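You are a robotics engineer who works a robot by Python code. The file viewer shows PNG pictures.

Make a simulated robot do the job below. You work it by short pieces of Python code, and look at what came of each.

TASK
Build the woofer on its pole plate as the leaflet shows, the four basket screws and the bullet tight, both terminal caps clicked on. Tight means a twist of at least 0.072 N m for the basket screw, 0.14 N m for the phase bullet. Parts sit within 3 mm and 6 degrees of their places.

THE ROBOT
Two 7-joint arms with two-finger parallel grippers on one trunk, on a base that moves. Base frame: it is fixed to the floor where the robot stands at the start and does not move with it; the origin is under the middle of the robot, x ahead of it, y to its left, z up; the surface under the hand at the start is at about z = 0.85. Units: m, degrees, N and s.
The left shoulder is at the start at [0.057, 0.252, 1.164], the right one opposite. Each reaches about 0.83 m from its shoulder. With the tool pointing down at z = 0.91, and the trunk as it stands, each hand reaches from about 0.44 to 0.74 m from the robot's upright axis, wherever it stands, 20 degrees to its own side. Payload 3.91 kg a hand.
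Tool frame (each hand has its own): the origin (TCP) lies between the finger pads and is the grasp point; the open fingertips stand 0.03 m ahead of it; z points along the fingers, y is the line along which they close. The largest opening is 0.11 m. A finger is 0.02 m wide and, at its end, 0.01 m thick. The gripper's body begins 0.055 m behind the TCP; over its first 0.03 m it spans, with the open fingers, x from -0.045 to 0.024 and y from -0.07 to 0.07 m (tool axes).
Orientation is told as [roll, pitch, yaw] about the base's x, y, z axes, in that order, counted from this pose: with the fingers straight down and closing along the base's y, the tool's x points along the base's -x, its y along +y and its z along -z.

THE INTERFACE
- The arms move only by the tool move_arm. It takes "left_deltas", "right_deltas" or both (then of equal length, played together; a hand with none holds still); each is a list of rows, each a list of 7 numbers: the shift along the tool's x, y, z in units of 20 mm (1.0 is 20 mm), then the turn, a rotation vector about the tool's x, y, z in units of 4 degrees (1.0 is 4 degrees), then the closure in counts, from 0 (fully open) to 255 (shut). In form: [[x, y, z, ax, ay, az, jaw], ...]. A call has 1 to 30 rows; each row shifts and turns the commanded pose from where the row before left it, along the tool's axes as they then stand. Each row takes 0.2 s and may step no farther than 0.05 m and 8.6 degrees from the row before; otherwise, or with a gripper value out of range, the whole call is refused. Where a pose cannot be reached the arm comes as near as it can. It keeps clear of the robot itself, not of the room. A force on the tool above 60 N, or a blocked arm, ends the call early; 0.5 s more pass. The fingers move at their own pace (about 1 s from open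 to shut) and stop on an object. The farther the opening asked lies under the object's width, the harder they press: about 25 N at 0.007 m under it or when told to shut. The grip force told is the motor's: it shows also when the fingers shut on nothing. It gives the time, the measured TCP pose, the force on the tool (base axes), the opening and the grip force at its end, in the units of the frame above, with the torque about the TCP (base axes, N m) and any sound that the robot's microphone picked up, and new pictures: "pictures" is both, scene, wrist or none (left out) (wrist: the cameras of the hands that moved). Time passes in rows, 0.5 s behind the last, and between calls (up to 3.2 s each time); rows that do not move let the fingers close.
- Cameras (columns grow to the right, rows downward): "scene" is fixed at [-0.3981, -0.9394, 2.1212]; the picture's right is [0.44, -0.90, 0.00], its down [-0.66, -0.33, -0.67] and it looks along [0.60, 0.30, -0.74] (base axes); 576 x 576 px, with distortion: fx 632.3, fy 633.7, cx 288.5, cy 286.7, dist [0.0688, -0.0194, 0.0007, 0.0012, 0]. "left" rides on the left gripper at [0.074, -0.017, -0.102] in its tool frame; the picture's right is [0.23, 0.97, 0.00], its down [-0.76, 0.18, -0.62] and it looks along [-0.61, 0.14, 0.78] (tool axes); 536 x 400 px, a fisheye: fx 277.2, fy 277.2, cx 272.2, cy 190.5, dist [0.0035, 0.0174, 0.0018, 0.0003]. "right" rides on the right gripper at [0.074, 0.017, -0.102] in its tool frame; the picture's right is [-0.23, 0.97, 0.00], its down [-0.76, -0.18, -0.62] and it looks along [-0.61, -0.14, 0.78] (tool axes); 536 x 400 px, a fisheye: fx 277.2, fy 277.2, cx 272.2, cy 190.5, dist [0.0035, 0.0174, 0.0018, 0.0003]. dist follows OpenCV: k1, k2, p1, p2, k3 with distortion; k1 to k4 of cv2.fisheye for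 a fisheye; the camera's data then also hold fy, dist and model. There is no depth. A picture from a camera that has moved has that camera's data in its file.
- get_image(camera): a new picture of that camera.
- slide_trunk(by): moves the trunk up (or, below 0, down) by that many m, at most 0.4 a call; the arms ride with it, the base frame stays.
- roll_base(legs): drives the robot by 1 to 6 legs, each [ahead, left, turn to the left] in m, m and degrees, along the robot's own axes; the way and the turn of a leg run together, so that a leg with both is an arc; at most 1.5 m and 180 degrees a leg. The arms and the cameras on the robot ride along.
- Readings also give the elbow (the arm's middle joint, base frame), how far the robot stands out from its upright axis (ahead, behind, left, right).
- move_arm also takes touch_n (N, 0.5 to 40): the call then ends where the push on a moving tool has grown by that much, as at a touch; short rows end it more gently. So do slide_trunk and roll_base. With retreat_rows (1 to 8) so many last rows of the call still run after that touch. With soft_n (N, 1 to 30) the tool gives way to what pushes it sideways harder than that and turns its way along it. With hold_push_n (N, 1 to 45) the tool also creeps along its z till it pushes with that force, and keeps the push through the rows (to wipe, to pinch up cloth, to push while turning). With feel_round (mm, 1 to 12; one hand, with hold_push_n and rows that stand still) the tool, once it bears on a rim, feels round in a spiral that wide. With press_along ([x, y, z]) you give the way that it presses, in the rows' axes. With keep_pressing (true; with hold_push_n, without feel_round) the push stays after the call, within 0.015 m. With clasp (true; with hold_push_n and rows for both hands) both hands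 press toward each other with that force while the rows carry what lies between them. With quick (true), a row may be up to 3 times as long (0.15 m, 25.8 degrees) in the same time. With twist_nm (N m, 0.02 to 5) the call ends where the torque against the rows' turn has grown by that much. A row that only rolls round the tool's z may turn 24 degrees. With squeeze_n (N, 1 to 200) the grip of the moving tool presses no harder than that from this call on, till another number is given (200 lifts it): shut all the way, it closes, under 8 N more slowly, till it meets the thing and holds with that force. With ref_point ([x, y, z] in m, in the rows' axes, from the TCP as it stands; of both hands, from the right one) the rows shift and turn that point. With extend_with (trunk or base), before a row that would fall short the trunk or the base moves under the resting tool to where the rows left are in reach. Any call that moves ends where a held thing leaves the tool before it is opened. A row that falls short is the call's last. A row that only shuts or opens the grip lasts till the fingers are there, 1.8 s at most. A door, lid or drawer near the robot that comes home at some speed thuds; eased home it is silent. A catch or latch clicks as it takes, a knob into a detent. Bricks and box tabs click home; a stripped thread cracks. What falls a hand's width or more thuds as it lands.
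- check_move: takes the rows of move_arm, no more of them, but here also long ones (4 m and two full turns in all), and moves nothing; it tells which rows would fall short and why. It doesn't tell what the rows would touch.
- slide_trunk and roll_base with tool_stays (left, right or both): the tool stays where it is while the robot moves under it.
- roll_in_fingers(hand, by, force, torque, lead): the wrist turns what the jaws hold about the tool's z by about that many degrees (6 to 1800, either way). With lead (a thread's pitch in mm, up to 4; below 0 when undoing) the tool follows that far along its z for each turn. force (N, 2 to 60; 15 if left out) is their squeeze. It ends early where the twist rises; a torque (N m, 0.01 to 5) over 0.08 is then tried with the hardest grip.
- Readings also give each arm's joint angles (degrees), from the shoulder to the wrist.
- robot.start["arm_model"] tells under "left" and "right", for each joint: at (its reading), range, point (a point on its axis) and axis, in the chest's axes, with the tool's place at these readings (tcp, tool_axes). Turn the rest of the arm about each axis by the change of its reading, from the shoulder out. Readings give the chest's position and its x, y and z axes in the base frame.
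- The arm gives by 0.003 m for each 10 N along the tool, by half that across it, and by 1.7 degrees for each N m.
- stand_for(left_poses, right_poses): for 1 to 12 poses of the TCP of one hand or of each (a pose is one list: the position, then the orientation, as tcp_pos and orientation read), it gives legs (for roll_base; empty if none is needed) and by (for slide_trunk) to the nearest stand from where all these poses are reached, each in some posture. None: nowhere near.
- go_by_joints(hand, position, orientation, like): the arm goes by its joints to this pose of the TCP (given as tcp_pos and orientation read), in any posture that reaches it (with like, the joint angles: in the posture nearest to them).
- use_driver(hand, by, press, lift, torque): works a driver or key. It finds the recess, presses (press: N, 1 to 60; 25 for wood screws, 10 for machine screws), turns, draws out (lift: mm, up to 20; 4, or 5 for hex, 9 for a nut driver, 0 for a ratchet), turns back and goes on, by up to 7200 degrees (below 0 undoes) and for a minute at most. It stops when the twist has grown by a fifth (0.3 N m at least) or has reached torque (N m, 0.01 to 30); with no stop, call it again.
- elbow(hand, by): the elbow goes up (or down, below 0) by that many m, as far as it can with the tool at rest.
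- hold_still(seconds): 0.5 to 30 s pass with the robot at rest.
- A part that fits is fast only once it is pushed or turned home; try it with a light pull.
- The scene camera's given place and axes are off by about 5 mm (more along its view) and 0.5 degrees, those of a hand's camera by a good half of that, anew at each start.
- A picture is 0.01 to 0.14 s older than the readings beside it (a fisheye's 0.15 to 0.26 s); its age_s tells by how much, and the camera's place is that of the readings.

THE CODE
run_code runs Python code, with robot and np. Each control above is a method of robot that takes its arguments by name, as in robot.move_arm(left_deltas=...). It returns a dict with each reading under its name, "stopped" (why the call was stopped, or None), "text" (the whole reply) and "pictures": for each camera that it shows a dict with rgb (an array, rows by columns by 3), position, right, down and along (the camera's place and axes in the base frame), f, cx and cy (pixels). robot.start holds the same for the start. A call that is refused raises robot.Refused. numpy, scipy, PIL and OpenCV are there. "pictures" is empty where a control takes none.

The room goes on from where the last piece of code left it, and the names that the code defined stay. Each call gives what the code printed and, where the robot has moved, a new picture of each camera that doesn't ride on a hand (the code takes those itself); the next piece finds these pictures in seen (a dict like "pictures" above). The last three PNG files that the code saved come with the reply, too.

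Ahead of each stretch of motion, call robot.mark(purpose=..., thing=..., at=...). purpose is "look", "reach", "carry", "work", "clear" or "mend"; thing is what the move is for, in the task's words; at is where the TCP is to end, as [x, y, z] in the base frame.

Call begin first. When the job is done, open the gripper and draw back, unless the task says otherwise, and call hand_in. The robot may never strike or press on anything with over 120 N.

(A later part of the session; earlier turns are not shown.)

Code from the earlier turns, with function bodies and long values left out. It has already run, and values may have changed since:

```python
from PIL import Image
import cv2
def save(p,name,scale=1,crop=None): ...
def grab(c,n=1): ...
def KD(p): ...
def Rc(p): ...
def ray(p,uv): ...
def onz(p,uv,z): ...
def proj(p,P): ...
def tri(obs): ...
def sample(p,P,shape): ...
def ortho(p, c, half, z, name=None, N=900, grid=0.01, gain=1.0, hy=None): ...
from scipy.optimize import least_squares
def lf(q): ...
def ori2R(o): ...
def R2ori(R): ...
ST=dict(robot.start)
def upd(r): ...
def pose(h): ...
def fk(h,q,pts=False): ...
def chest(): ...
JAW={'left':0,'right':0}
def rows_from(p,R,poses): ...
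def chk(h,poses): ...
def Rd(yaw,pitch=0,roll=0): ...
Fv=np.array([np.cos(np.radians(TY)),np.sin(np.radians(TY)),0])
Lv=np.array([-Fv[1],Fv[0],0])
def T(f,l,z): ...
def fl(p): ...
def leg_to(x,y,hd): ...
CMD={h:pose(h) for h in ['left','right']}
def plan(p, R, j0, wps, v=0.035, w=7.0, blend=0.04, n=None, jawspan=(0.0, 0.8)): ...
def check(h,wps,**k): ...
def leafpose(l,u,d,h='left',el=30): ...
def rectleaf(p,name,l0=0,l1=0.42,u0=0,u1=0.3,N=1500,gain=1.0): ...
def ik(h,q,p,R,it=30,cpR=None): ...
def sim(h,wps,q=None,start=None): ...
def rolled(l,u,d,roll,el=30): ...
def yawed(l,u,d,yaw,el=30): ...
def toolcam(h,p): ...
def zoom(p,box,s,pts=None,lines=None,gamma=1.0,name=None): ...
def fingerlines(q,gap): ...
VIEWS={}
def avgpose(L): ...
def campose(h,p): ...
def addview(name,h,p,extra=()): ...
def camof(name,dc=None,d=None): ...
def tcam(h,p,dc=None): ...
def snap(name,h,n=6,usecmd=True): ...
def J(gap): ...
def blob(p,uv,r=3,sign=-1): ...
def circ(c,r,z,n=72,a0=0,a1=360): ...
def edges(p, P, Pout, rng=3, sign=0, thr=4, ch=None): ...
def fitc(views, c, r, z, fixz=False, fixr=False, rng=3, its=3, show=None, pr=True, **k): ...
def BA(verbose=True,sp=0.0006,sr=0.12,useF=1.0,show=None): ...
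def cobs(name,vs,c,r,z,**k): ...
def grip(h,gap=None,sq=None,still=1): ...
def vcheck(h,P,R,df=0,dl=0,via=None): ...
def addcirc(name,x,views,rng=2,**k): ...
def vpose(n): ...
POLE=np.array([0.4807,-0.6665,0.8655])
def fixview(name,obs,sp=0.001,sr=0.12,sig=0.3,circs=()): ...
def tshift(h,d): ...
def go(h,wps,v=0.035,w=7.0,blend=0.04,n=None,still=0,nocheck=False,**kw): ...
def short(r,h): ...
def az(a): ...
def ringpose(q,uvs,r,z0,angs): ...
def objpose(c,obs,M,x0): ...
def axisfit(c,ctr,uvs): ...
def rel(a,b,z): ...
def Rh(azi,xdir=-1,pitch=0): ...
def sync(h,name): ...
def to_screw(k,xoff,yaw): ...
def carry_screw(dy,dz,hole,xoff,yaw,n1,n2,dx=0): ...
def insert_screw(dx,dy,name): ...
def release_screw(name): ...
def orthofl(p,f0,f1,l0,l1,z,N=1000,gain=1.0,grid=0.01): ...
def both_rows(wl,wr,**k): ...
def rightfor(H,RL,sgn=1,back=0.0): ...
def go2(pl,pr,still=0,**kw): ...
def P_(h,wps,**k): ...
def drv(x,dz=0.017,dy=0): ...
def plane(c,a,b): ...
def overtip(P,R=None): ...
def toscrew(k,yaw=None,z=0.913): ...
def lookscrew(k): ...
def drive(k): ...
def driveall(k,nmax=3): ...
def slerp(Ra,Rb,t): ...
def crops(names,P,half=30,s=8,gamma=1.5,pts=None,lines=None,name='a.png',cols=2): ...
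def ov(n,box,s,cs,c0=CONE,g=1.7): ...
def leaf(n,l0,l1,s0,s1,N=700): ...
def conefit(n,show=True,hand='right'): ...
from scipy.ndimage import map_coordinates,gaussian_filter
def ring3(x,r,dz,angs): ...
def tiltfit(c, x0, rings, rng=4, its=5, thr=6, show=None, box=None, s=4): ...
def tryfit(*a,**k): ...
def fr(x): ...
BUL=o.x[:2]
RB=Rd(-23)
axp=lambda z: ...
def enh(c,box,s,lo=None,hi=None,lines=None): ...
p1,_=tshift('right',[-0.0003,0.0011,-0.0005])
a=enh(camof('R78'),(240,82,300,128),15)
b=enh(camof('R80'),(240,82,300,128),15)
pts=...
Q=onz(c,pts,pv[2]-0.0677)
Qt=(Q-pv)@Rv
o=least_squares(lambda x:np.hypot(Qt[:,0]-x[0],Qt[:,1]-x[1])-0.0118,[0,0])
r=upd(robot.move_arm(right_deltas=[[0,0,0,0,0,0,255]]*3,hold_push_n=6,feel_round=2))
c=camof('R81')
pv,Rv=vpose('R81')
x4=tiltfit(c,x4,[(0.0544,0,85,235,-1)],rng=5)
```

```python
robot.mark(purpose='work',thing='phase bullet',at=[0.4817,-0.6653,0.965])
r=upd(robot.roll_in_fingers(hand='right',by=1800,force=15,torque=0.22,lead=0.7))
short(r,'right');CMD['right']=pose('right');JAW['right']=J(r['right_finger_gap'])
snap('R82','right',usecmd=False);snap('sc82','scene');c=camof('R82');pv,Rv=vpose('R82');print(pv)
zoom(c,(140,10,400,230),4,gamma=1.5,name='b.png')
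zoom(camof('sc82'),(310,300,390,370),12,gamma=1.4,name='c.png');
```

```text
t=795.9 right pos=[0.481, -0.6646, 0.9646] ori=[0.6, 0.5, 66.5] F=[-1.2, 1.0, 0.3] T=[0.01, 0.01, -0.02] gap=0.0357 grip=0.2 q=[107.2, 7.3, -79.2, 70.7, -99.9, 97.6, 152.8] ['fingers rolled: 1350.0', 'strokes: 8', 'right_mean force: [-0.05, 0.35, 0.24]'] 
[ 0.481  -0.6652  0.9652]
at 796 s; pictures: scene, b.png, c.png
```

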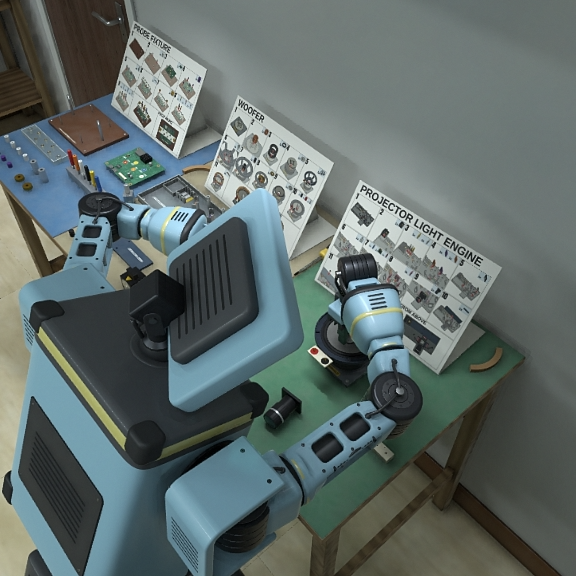

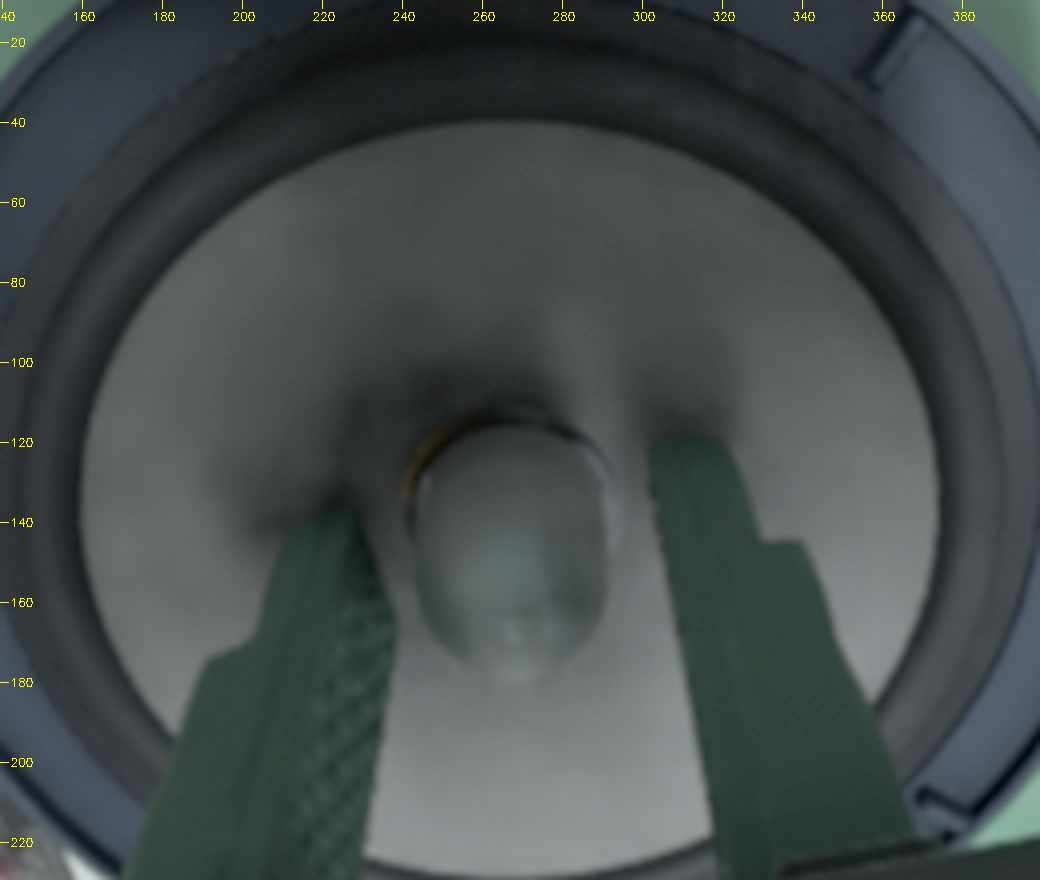

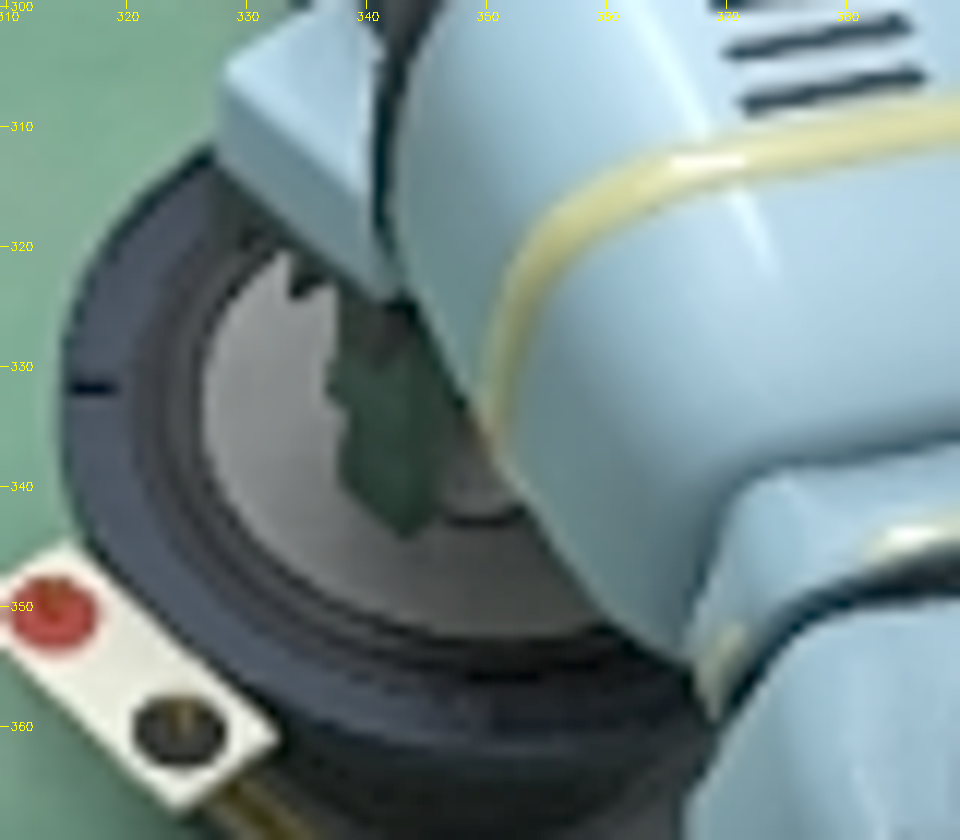

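```python
r=upd(robot.roll_in_fingers(hand='right',by=1800,force=15,torque=0.22,lead=0.4))
short(r,'right');CMD['right']=pose('right');JAW['right']=J(r['right_finger_gap'])
snap('R83','right',usecmd=False);snap('sc83','scene');c=camof('R83');pv,Rv=vpose('R83');print(pv)
zoom(c,(140,10,400,230),4,gamma=1.5,name='b.png')
zoom(camof('sc83'),(310,300,390,370),12,gamma=1.4,name='c.png');
```

```text
t=823.4 right pos=[0.4807, -0.6662, 0.9644] ori=[0.0, -0.7, -176.7] F=[-0.3, 0.0, -0.2] T=[0.01, -0.02, 0.03] gap=0.0355 grip=0.1 q=[109.6, 7.8, -83.0, 70.7, -96.2, 94.9, 36.1] ['fingers rolled: 86.0', 'strokes: 4', 'stopped: the twist at the wrist rose to the torque asked for', 'right_mean force: [0.35, 0.08, 0.0]'] STOP the twist at the wrist rose to the torque asked for
[ 0.4806 -0.667   0.9647]
at 823 s; pictures: scene, b.png, c.png
```

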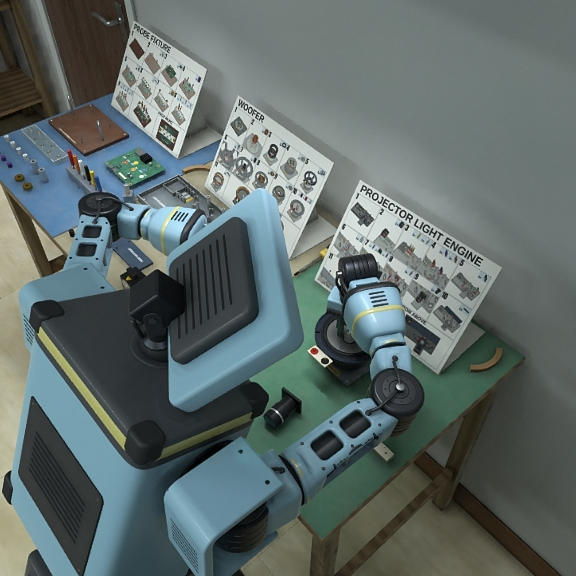

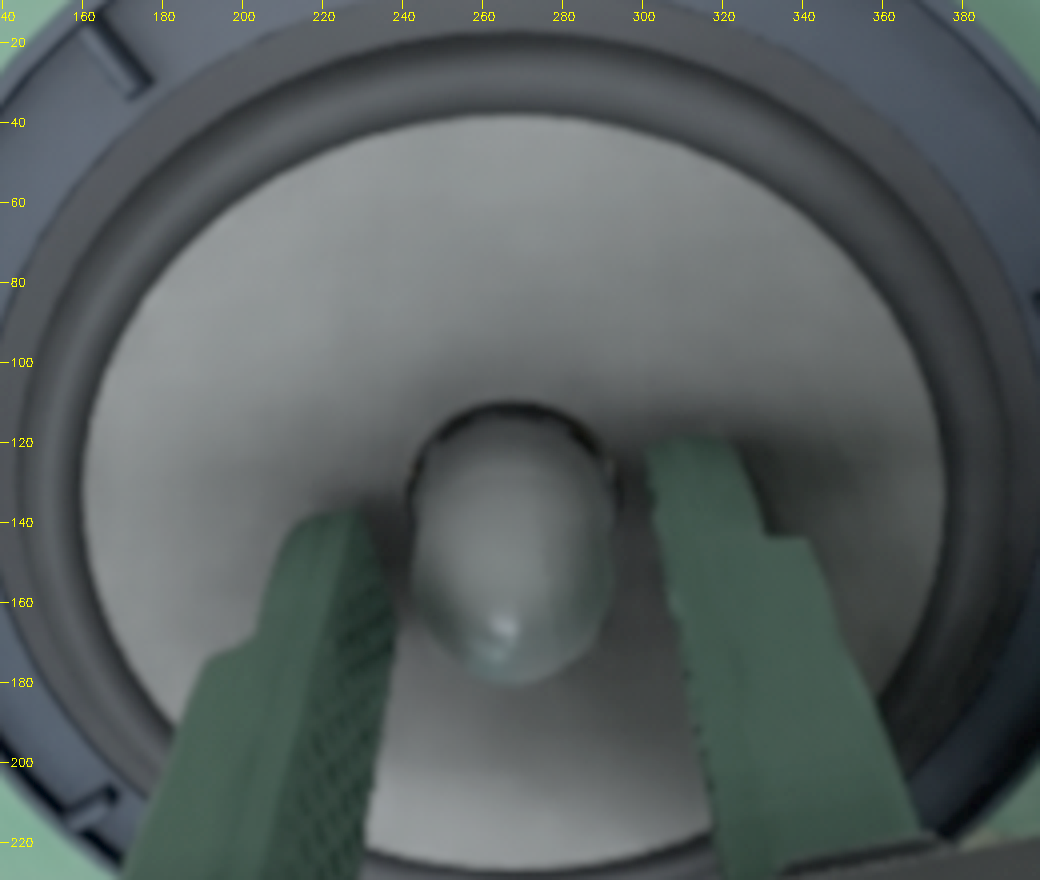

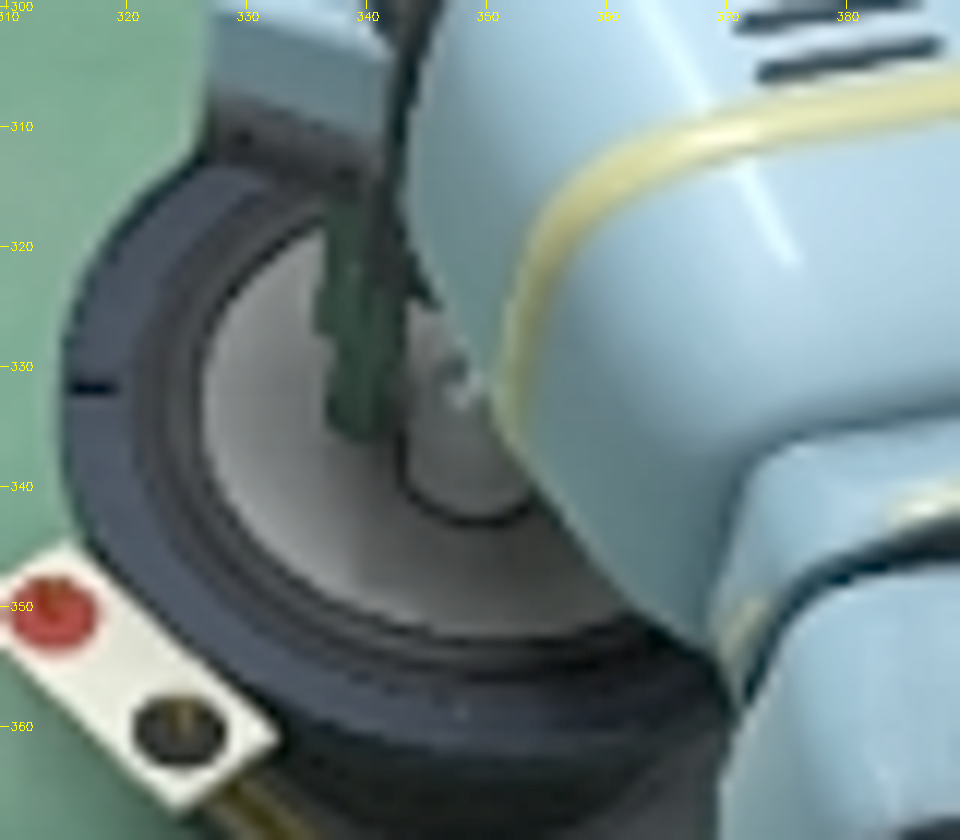

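```python
def silres(c,uvs,cx,cy,zc,a,b):
    # distance of rays to spheroid (a horizontal,b vertical) centred (cx,cy,zc), in m
    o=(np.array(c['position'])-[cx,cy,zc])*[1,1,a/b];d=ray(c,uvs)*[1,1,a/b];d/=np.linalg.norm(d,axis=1,keepdims=True)
    return np.linalg.norm(np.cross(d,o),axis=1)-a
def sil_pts(c,cen,R,a0,a1,ch=None,sg=None,rng=3):
    g=c['rgb'].astype(float);g=gaussian_filter(g,(0.6,0.6,0));out=[]
    for a in np.radians(np.arange(a0,a1,6)):
        n=np.array([np.cos(a),np.sin(a)]);k=np.arange(-rng,rng,0.1);P=np.array(cen)+(R+k)[:,None]*n
        f=lambda Q:np.stack([map_coordinates(g[...,i],[Q[:,1],Q[:,0]],order=1) for i in range(3)],1)
        d=np.linalg.norm(f(P+.7*n)-f(P-.7*n),axis=1);i=d.argmax()
        if 0<i<len(k)-1 and d[i]>5: out.append(P[i])
    return np.array(out)
S={'L27':sil_pts(camof('L27'),(499.5,76),17.5,-60,100),'L29':sil_pts(camof('L29'),(452,52.5),14,-60,110),'R74':sil_pts(camof('R74'),(268.5,157),22.5,30,150)}
axs={'L27':BUL,'L29':BUL,'R74':BUL}
f=lambda x:np.concatenate([silres(camof(n),S[n],*axs[n],x[0],0.012,x[1]) for n in S])
o=least_squares(f,[0.895,0.016],x_scale=0.001,loss='soft_l1',f_scale=0.0003);zc0,bb=o.x;print(o.x,'tip',zc0+bb,'len',zc0+bb-0.8495,np.round(np.abs(o.fun).mean()*1000,2))
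for n,cen in(('R76',(267,156)),('R81',(267,158)),('R83',(267,158))):
    c=camof(n);pv,Rv=vpose(n);pts=sil_pts(c,cen,22.5,50,130)
    if n=='R76': axy=(pv+Rv@np.array([0.0005,0,0.02]))[:2]
    else:
        yaw=R2ori(Rv)[2];xx=tiltfit(c,x4,[(0.0544,0,yaw+110,yaw+255,-1)],rng=5);axy=xx[:2]
    o=least_squares(lambda x:silres(c,pts,*axy,x[0],0.012,bb),[0.945],x_scale=0.001,loss='soft_l1',f_scale=0.0003)
    print(n,len(pts),'bottom z',o.x[0]-(zc0-0.8495),'tool z',pv[2],'bottom in tool',pv[2]-o.x[0]+(zc0-0.8495))
```

```text
[0.8954 0.0159] tip 0.9112874986706412 len 0.06178749867064115 0.21
R76 13 bottom z 0.9766188955848114 tool z 1.0017521777754703 bottom in tool 0.025133282190658912
c [ 0.4818 -0.6656  0.9425] tilt deg [-0.17  0.14] n [49] medres 0.10
R81 14 bottom z 0.9006760730509574 tool z 0.9688536593331232 bottom in tool 0.06817758628216575
c [ 0.4813 -0.6666  0.9424] tilt deg [-0.07 -0.16] n [49] medres 0.10
R83 12 bottom z 0.898034094017742 tool z 0.9647361216720354 bottom in tool 0.06670202765429334
at 823 s; pictures: none, as the robot has not moved
```

```python
names=[n for n in VIEWS if n in('R34','R35','R38','R41','R43','Rb1','Rb2','Rb3','R37','R50','R33') or n.startswith('RdR') or n.startswith('RdL')]
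print(names)
V=[camof(n) for n in names if n not in('R37',)]
o=fitc(V,POLE[:2],0.012,0.897,rng=1.5)
crops(['L8','L14','Rb1','R34'],np.r_[POLE[:2],0.897],half=30,s=9,gamma=1.0,lines=[circ(POLE[:2],0.012,0.896),circ(POLE[:2],0.0025,0.9045)])
for n in('L8','L5','L7'):
    tryfit([camof(n)],POLE[:2],0.012,0.897,fixr=True,rng=2)
o=tryfit([camof(n) for n in('L8','L7','L5')],POLE[:2],0.012,0.897,rng=2)
```

```text
['R33', 'R34', 'R35', 'R37', 'R38', 'Rb1', 'Rb2', 'Rb3', 'R41', 'RdL42', 'R43', 'RdR44', 'R50']
circle c=(0.4809,-0.6655) r=0.0112 z=0.8969 n=[81, 88, 88, 86, 88, 88, 55, 84, 87, 88, 88, 88] medres=0.35
circle c=(0.4818,-0.6763) r=0.0120 z=0.8880 n=[80] medres=0.20
circle c=(0.4814,-0.6655) r=0.0120 z=0.8977 n=[37] medres=0.39
circle c=(0.4858,-0.6623) r=0.0120 z=0.8881 n=[68] medres=0.24
circle c=(0.4810,-0.6655) r=0.0112 z=0.8964 n=[81, 68, 40] medres=0.26
at 823 s; pictures: a.png
```

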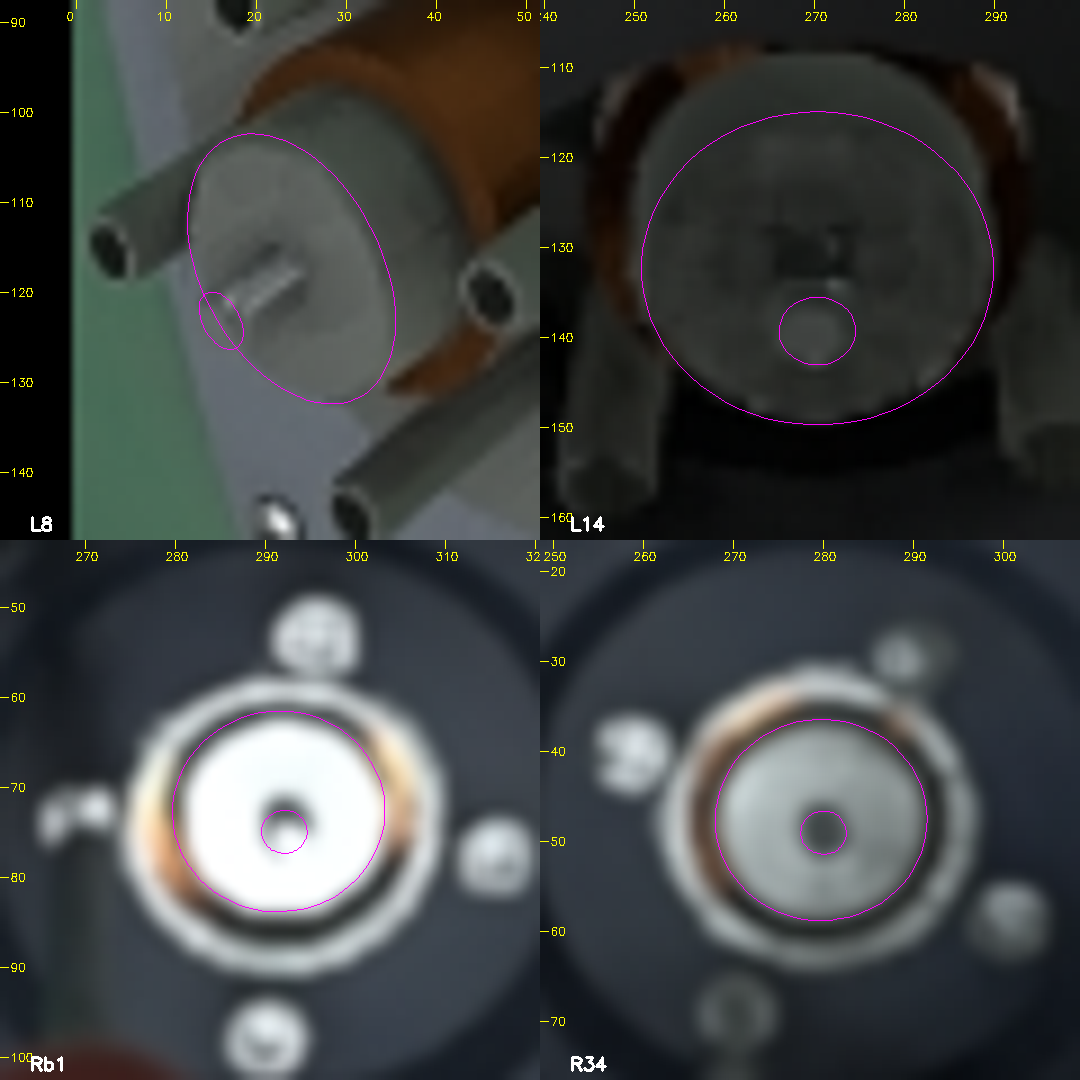

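```python
G0={'A':[0.57,-0.40],'B':[0.66,0.07],'C':[0.6,-0.96],'D':[0.88,0.05],'K':[0.53,0.225]}
for k,g in G0.items():
    P=np.r_[g,0.855];s=k+str(np.round(fl(P),3))+': '
    for n in VIEWS:
        c=camof(n);uv=proj(c,[P])[0];d=np.linalg.norm(P-c['position'])
        if n[0]in'LR' and 10<uv[0]<526 and 10<uv[1]<260 and d<0.5: s+='%s %s %.2f; '%(n,np.round(uv).astype(int),d)
    print(s[:900])
Image.fromarray(np.hstack([orthofl(camof('sc83'),0.78,1.08,-0.80,-0.50,0.855,750,1.3),orthofl(camof('sc0'),0.78,1.08,-0.80,-0.50,0.855,750,1.3)])).save('a.png')
Image.fromarray(np.hstack([orthofl(camof('sc58'),0.33,0.93,0.05,0.65,0.855,800,1.3),orthofl(camof('L55'),0.33,0.93,0.05,0.65,0.855,800,1.3)])).save('b.png')
```

```text
A[ 0.68  -0.149]: L5 [391 257] 0.41; L8 [399 133] 0.23; L9 [426 172] 0.19; L10 [522 165] 0.36; L14 [447 244] 0.38; L16 [404 217] 0.34; L17 [423 253] 0.31; L18 [412 229] 0.33; L19 [422 252] 0.31; L20 [441 250] 0.37; L30 [53 63] 0.30; R36 [299 232] 0.47; Rb1 [281 233] 0.48; Rb2 [223 230] 0.47; Rb3 [147 201] 0.46; R41 [146 181] 0.45; L53 [ 13 105] 0.26; L55 [61 76] 0.30; L56 [343 220] 0.27; L57 [347 243] 0.25; L58 [507 152] 0.37; L59 [517 162] 0.36; L60 [518 163] 0.36; L63 [507 152] 0.37; L64 [521 165] 0.36; L65 [239 240] 0.25; L69 [240 240] 0.25; R76 [526  34] 0.36; 
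B[0.582 0.319]: L2 [198 256] 0.34; 
C[ 0.924 -0.654]: L10 [ 71 243] 0.41; R23 [470 250] 0.42; R24 [474 258] 0.41; R25 [463 240] 0.43; R28 [478 234] 0.39; R29 [483 242] 0.39; R30 [470 223] 0.40; R38 [216 233] 0.49; R39 [217 234] 0.49; R40 [217 234] 0.49; RdL42 [503  93] 0.46; R43 [489  66] 0.44; RdR44 [493  69] 0.44; L58 [ 79 230] 0.43; L59 [ 71 241] 0.41; L60 [ 71 242] 0.41; L63 [ 78 230] 0.42; L64 [ 69 244] 0.41; R69 [425 228] 0.40; R70 [426 232] 0.40; R71 [429 238] 0.39; R72 [429 239] 0.39; 
D[0.793 0.386]: LB [444  54] 0.35; L30 [470 236] 0.45; L55 [469 236] 0.46; 
K[0.402 0.412]: L2 [369 244] 0.33;
at 823 s; pictures: a.png, b.png
```

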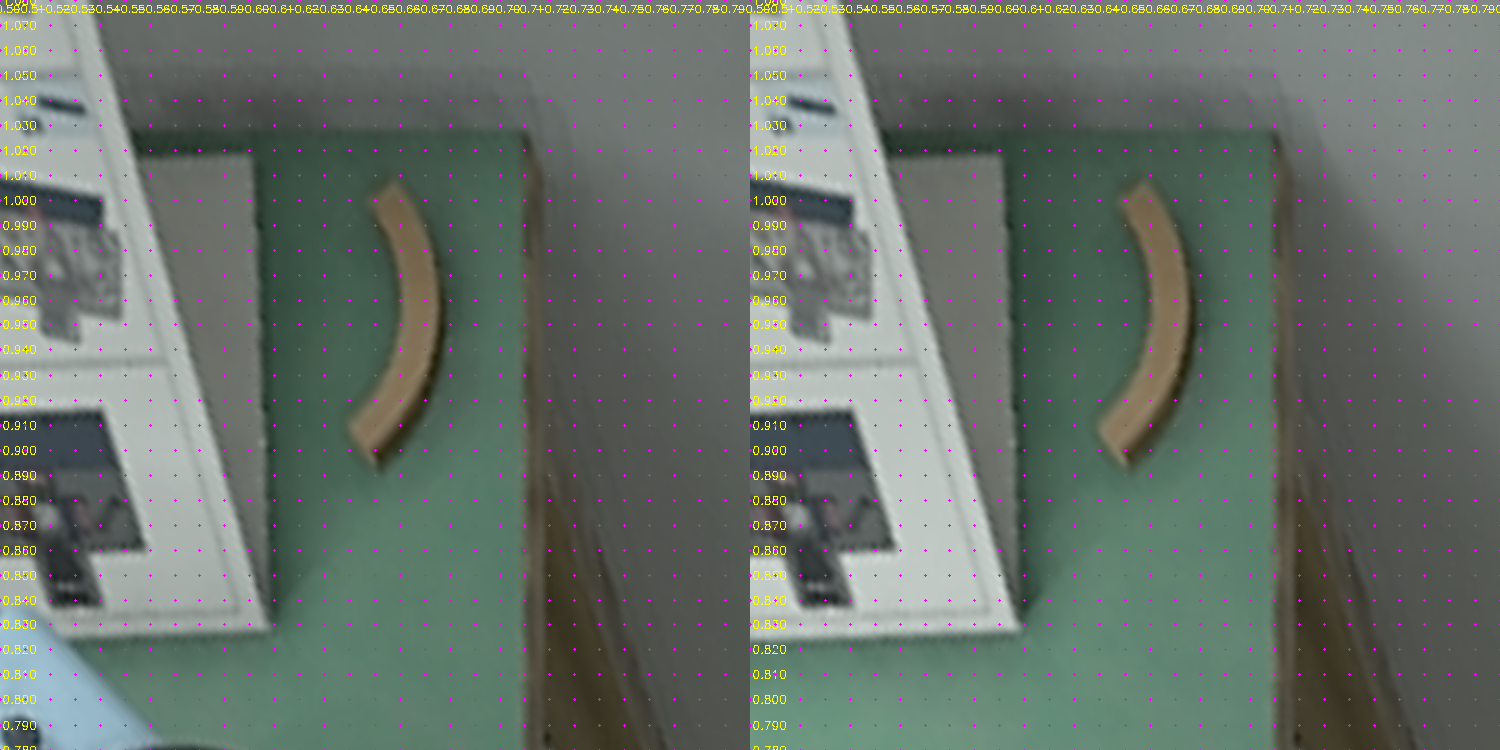

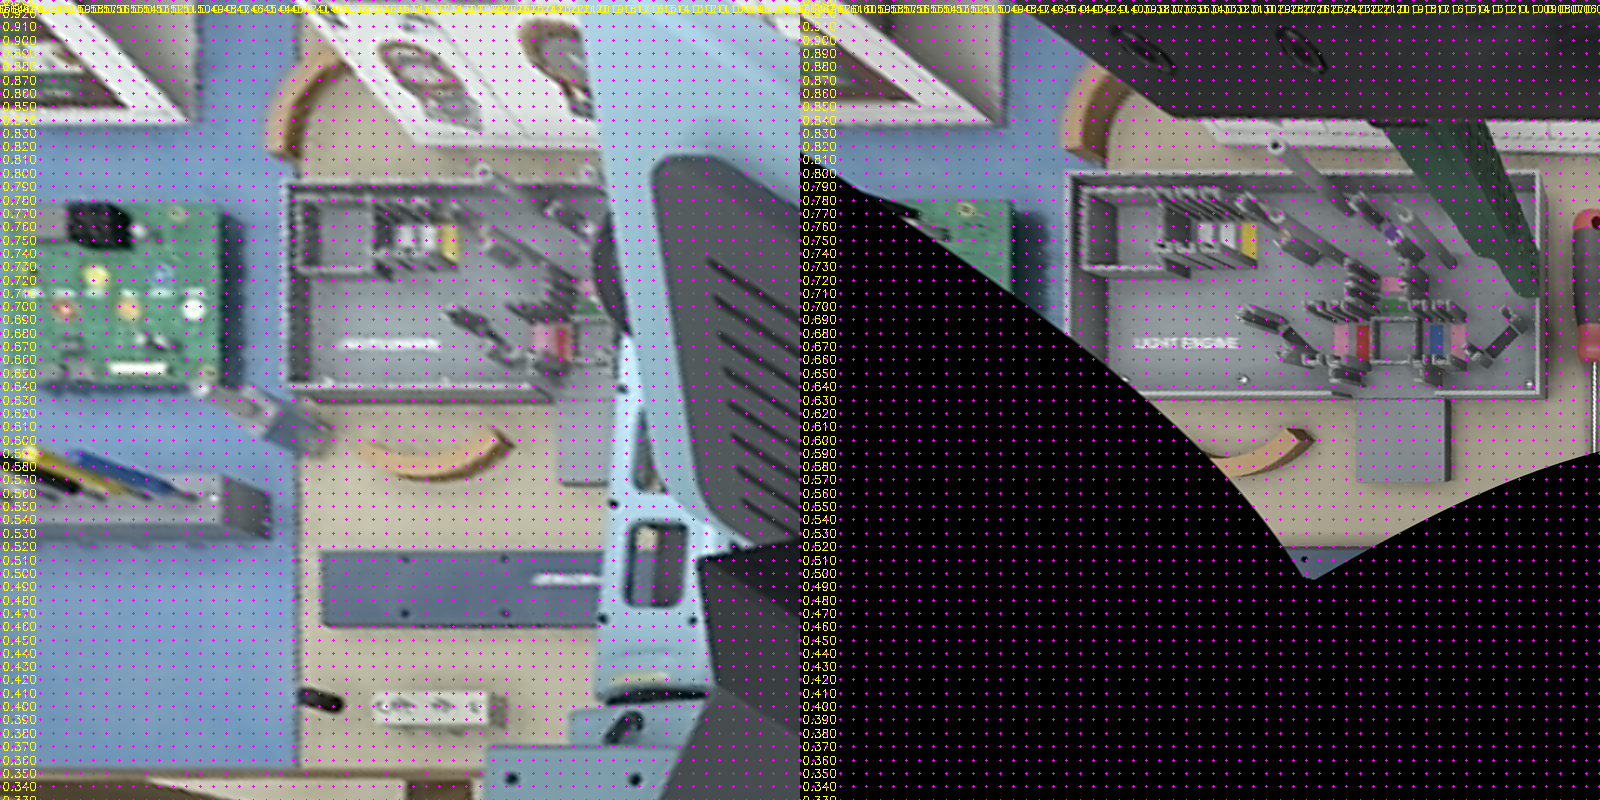

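```python
for h in('left','right'):
    print(h,[j['range'] for j in robot.start['arm_model'][h]['joints']] if 'joints' in robot.start['arm_model'][h] else robot.start['arm_model'][h].keys())
print(robot.start['stands out'],ST['stands out'],robot.start['chest position'],robot.start['trunk travel left (down, up)'])
def ofl(p,f0,f1,l0,l1,z,N=700,gain=1.3,step=0.1):
    s=max(f1-f0,l1-l0)/N;fs=np.arange(f1,f0,-s);ls=np.arange(l1,l0,-s);F,L=np.meshgrid(fs,ls,indexing='ij')
    P=F.ravel()[:,None]*Fv+L.ravel()[:,None]*Lv+[0,0,z]
    im=sample(p,P,F.shape);im=np.ascontiguousarray(np.clip(255*(im/255.)**(1/gain),0,255).astype(np.uint8))
    for f in np.arange(np.ceil(f0/step),f1/step)*step:
        v=int((f1-f)/s);cv2.putText(im,'%.2f'%f,(2,v+4),0,.4,(255,255,0),1)
        for l in np.arange(np.ceil(l0/step),l1/step)*step: cv2.circle(im,(int((l1-l)/s),v),1,(255,0,255),-1)
    for l in np.arange(np.ceil(l0/step),l1/step)*step: cv2.putText(im,'%.2f'%l,(int((l1-l)/s)-14,12),0,.4,(255,255,0),1)
    return im
save(camof('sc0'),'a.png',1.8)
Image.fromarray(np.hstack([ofl(camof('R53'),-0.3,0.7,-0.9,0.1,0.2),ofl(camof('R56'),-0.3,0.7,-0.9,0.1,0.2)])).save('b.png')
Image.fromarray(np.vstack([np.hstack([camof(n)['rgb'] for n in ns]) for ns in(('L0','R0','L1'),('R1','L2','R2'))])).save('c.png')
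```

```text
left dict_keys(['at', 'range', 'point', 'axis', 'slides', 'tcp', 'tool_axes'])
right dict_keys(['at', 'range', 'point', 'axis', 'slides', 'tcp', 'tool_axes'])
[0.446, 0.28, 0.315, 0.617] [0.656, 0.281, 0.59, 0.337] [0.038, -0.0003, 1.1716] [-0.425, 0.089]
at 823 s; pictures: a.png, b.png, c.png
```

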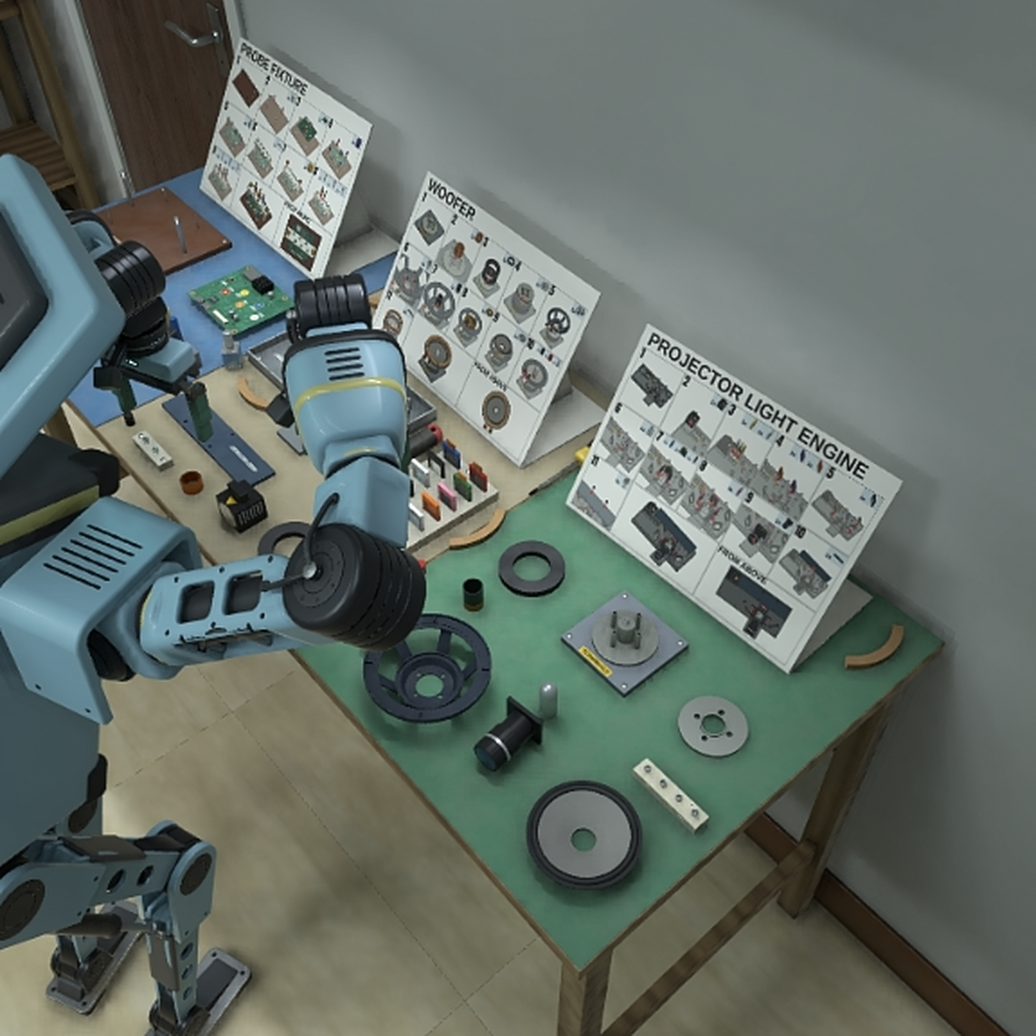

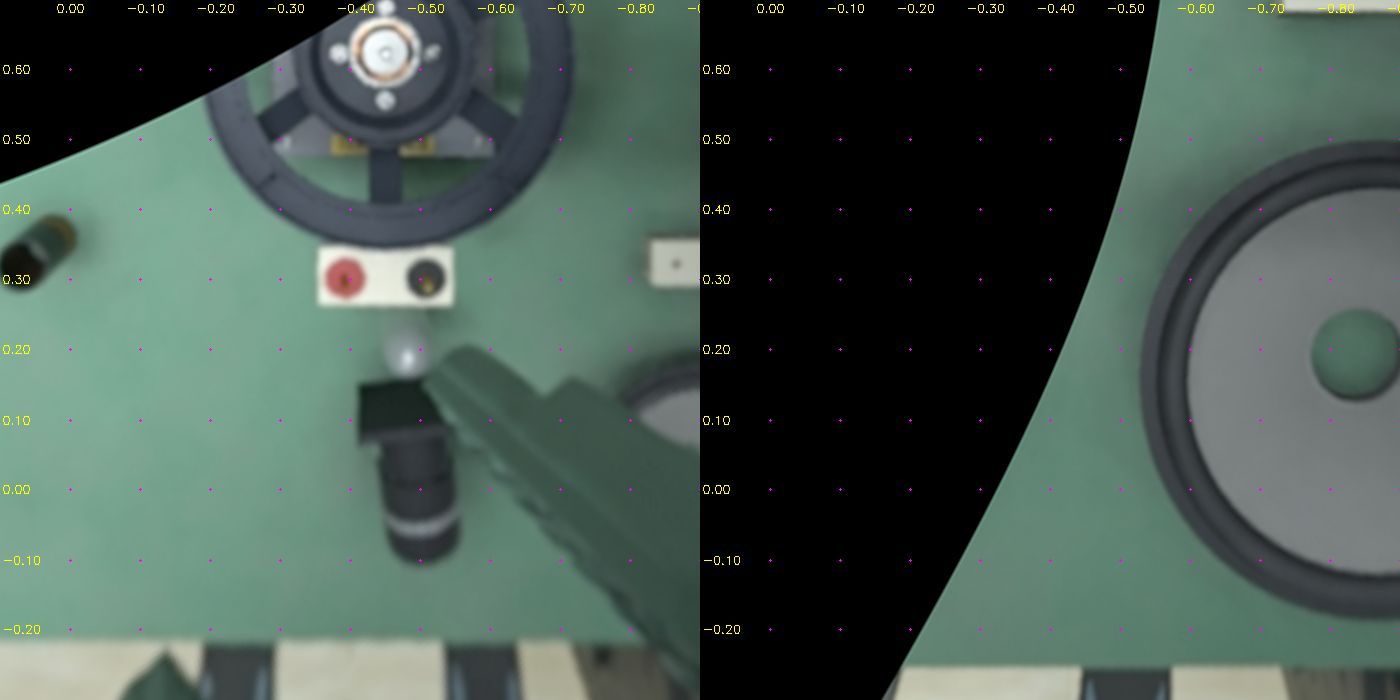

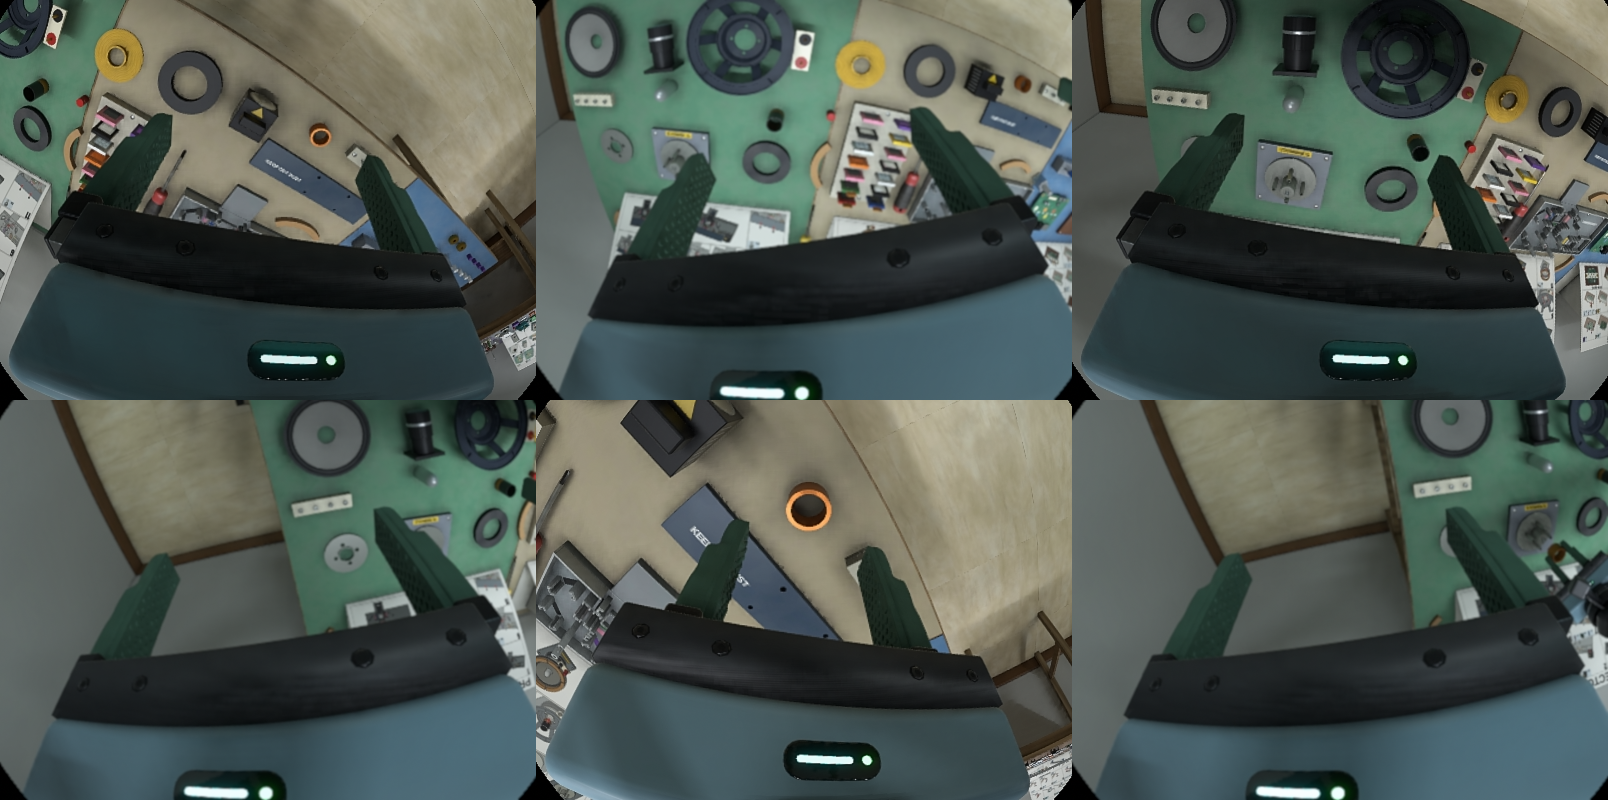

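```python
for h in('left','right'): print(h,robot.start['arm_model'][h]['range'])
crops(['L8','L9','L55','L16'],T(0.68,-0.149,0.855),half=75,s=5,gamma=1.2)
```

```text
left [[-66.0, 170.0], [-23.0, 147.0], [-147.0, 147.0], [2.0, 144.0], [-164.0, 164.0], [-115.0, 115.0], [-172.0, 172.0]]
right [[-66.0, 170.0], [-23.0, 147.0], [-147.0, 147.0], [2.0, 144.0], [-164.0, 164.0], [-115.0, 115.0], [-172.0, 172.0]]
at 823 s; pictures: a.png
```

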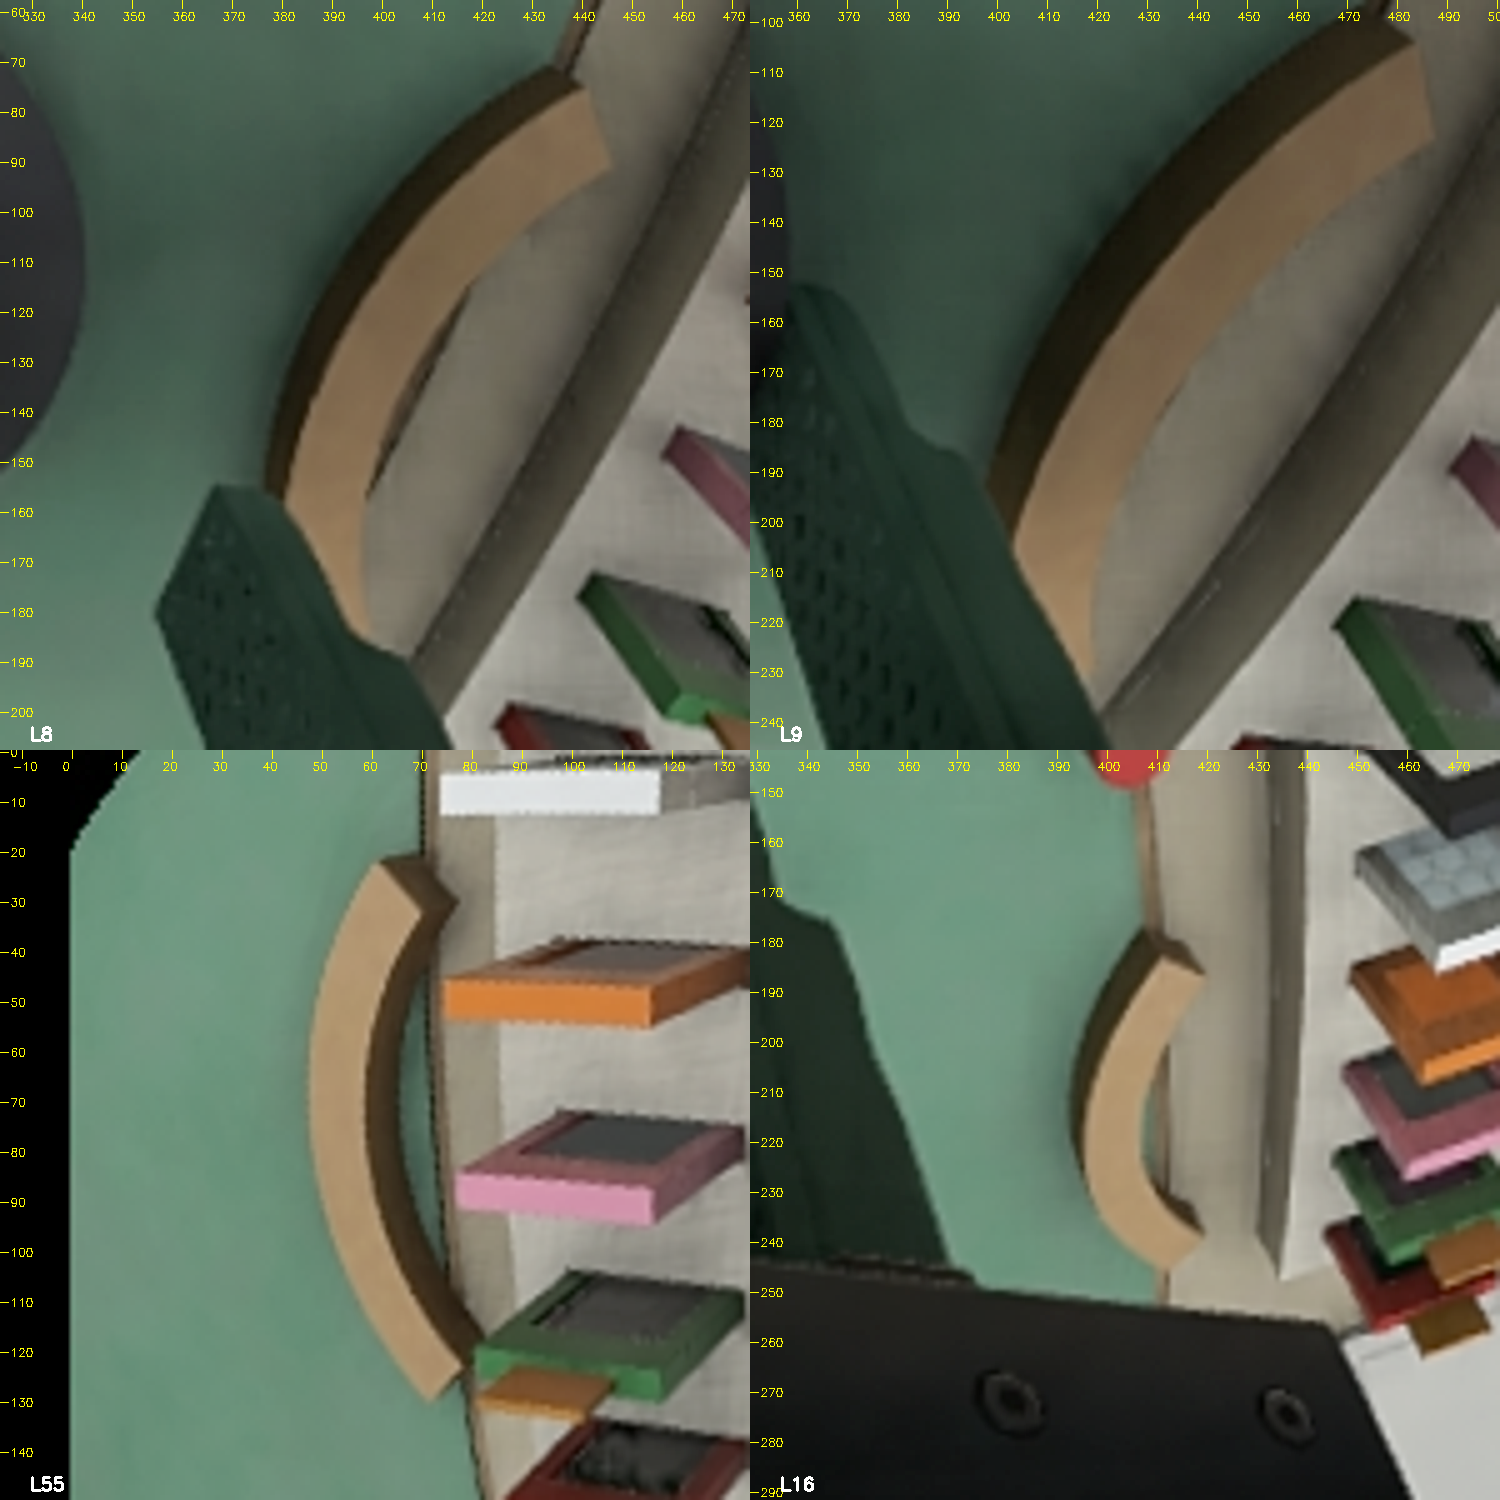

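```python
def gpt(x,g,side,end,top=True):
    r=g[0] if side=='i' else g[1];a=np.radians(x[2]+end*g[2]);return np.array([x[0]+r*np.cos(a),x[1]+r*np.sin(a),x[3] if top else x[3]-g[3]])
# gasket A: convex toward -L (az -112.7); front end is az-45 => end=-1
obsA=[('L55','o',-1,1,(61,21.8)),('L55','i',-1,1,(69.8,32)),('L55','i',1,1,(78,122.8)),('L55','o',1,1,(71.8,129.8)),('L55','i',-1,0,(77.3,30)),('L55','o',-1,0,(69.5,20.8)),
('L16','o',-1,1,(411.3,182.3)),('L16','i',-1,1,(419.5,186.5)),('L16','i',1,1,(419.5,238.5)),('L16','o',1,1,(412.3,246)),('L16','o',-1,0,(408,177.3)),
('L8','o',-1,1,(440.5,75.5)),('L8','i',-1,1,(446,91)),('L8','o',-1,0,(435,70.5)),('L9','o',-1,1,(483.3,104.5)),('L9','i',-1,1,(487.7,123.5))]
arcA=[('L55','o',(47.5,68)),('L55','i',(58.7,70)),('L16','o',(395.7,220)),('L16','i',(407,218)),('L8','i',(403,138)),('L8','o',(386.5,138))]
def fA(p):
    x=p[:4];g=p[4:]
    r=[proj(camof(n),[gpt(x,g,s,e,t)])[0]-uv for n,s,e,t,uv in obsA]
    r+=[[(np.linalg.norm(onz(camof(n),uv,x[3])[:2]-x[:2])-(g[0] if s=='i' else g[1]))*1200] for n,s,uv in arcA]
    return np.concatenate(r)
o=least_squares(fA,np.r_[T(0.68,-0.08,0)[:2],-112,0.859,0.068,0.081,42,0.009],x_scale=[.001,.001,1,.001,.001,.001,1,.001],loss='soft_l1');print(o.x,np.round(o.fun,1))
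xA=o.x[:4];GG=o.x[4:];print(fl(np.r_[xA[:2]+0.0745*az(xA[2])[:2],0]))
# ribs and lip in R76
c=camof('R76');zoom(c,(130,0,410,220),4,gamma=1.5,lines=[proj(c,circ([0.4822,-0.665],r_,z_,n=144)) for r_,z_ in((0.069,0.9425),(0.0805,0.9425),(0.0805,0.946))],name='a.png');
```

```text
[   0.5964   -0.3365 -112.7267    0.8607    0.0674    0.0813   42.4946    0.0101] [ 0.6 -2.3  1.  -2.1  0.1 -0.4 -0.4 -0.2  0.1 -1.9 -1.1 -2.8  0.2  0.7  1.   0.5  0.5  1.1  0.4  0.3 -0.1 -0.   0.3  0.4 -0.1  0.9 -0.9  1.5 -0.4 -0.1 -1.5
  0.   0.2 -0.3  0.2 -0.1 -0.  -0.2]
[ 0.68   -0.1548]
at 823 s; pictures: a.png
```

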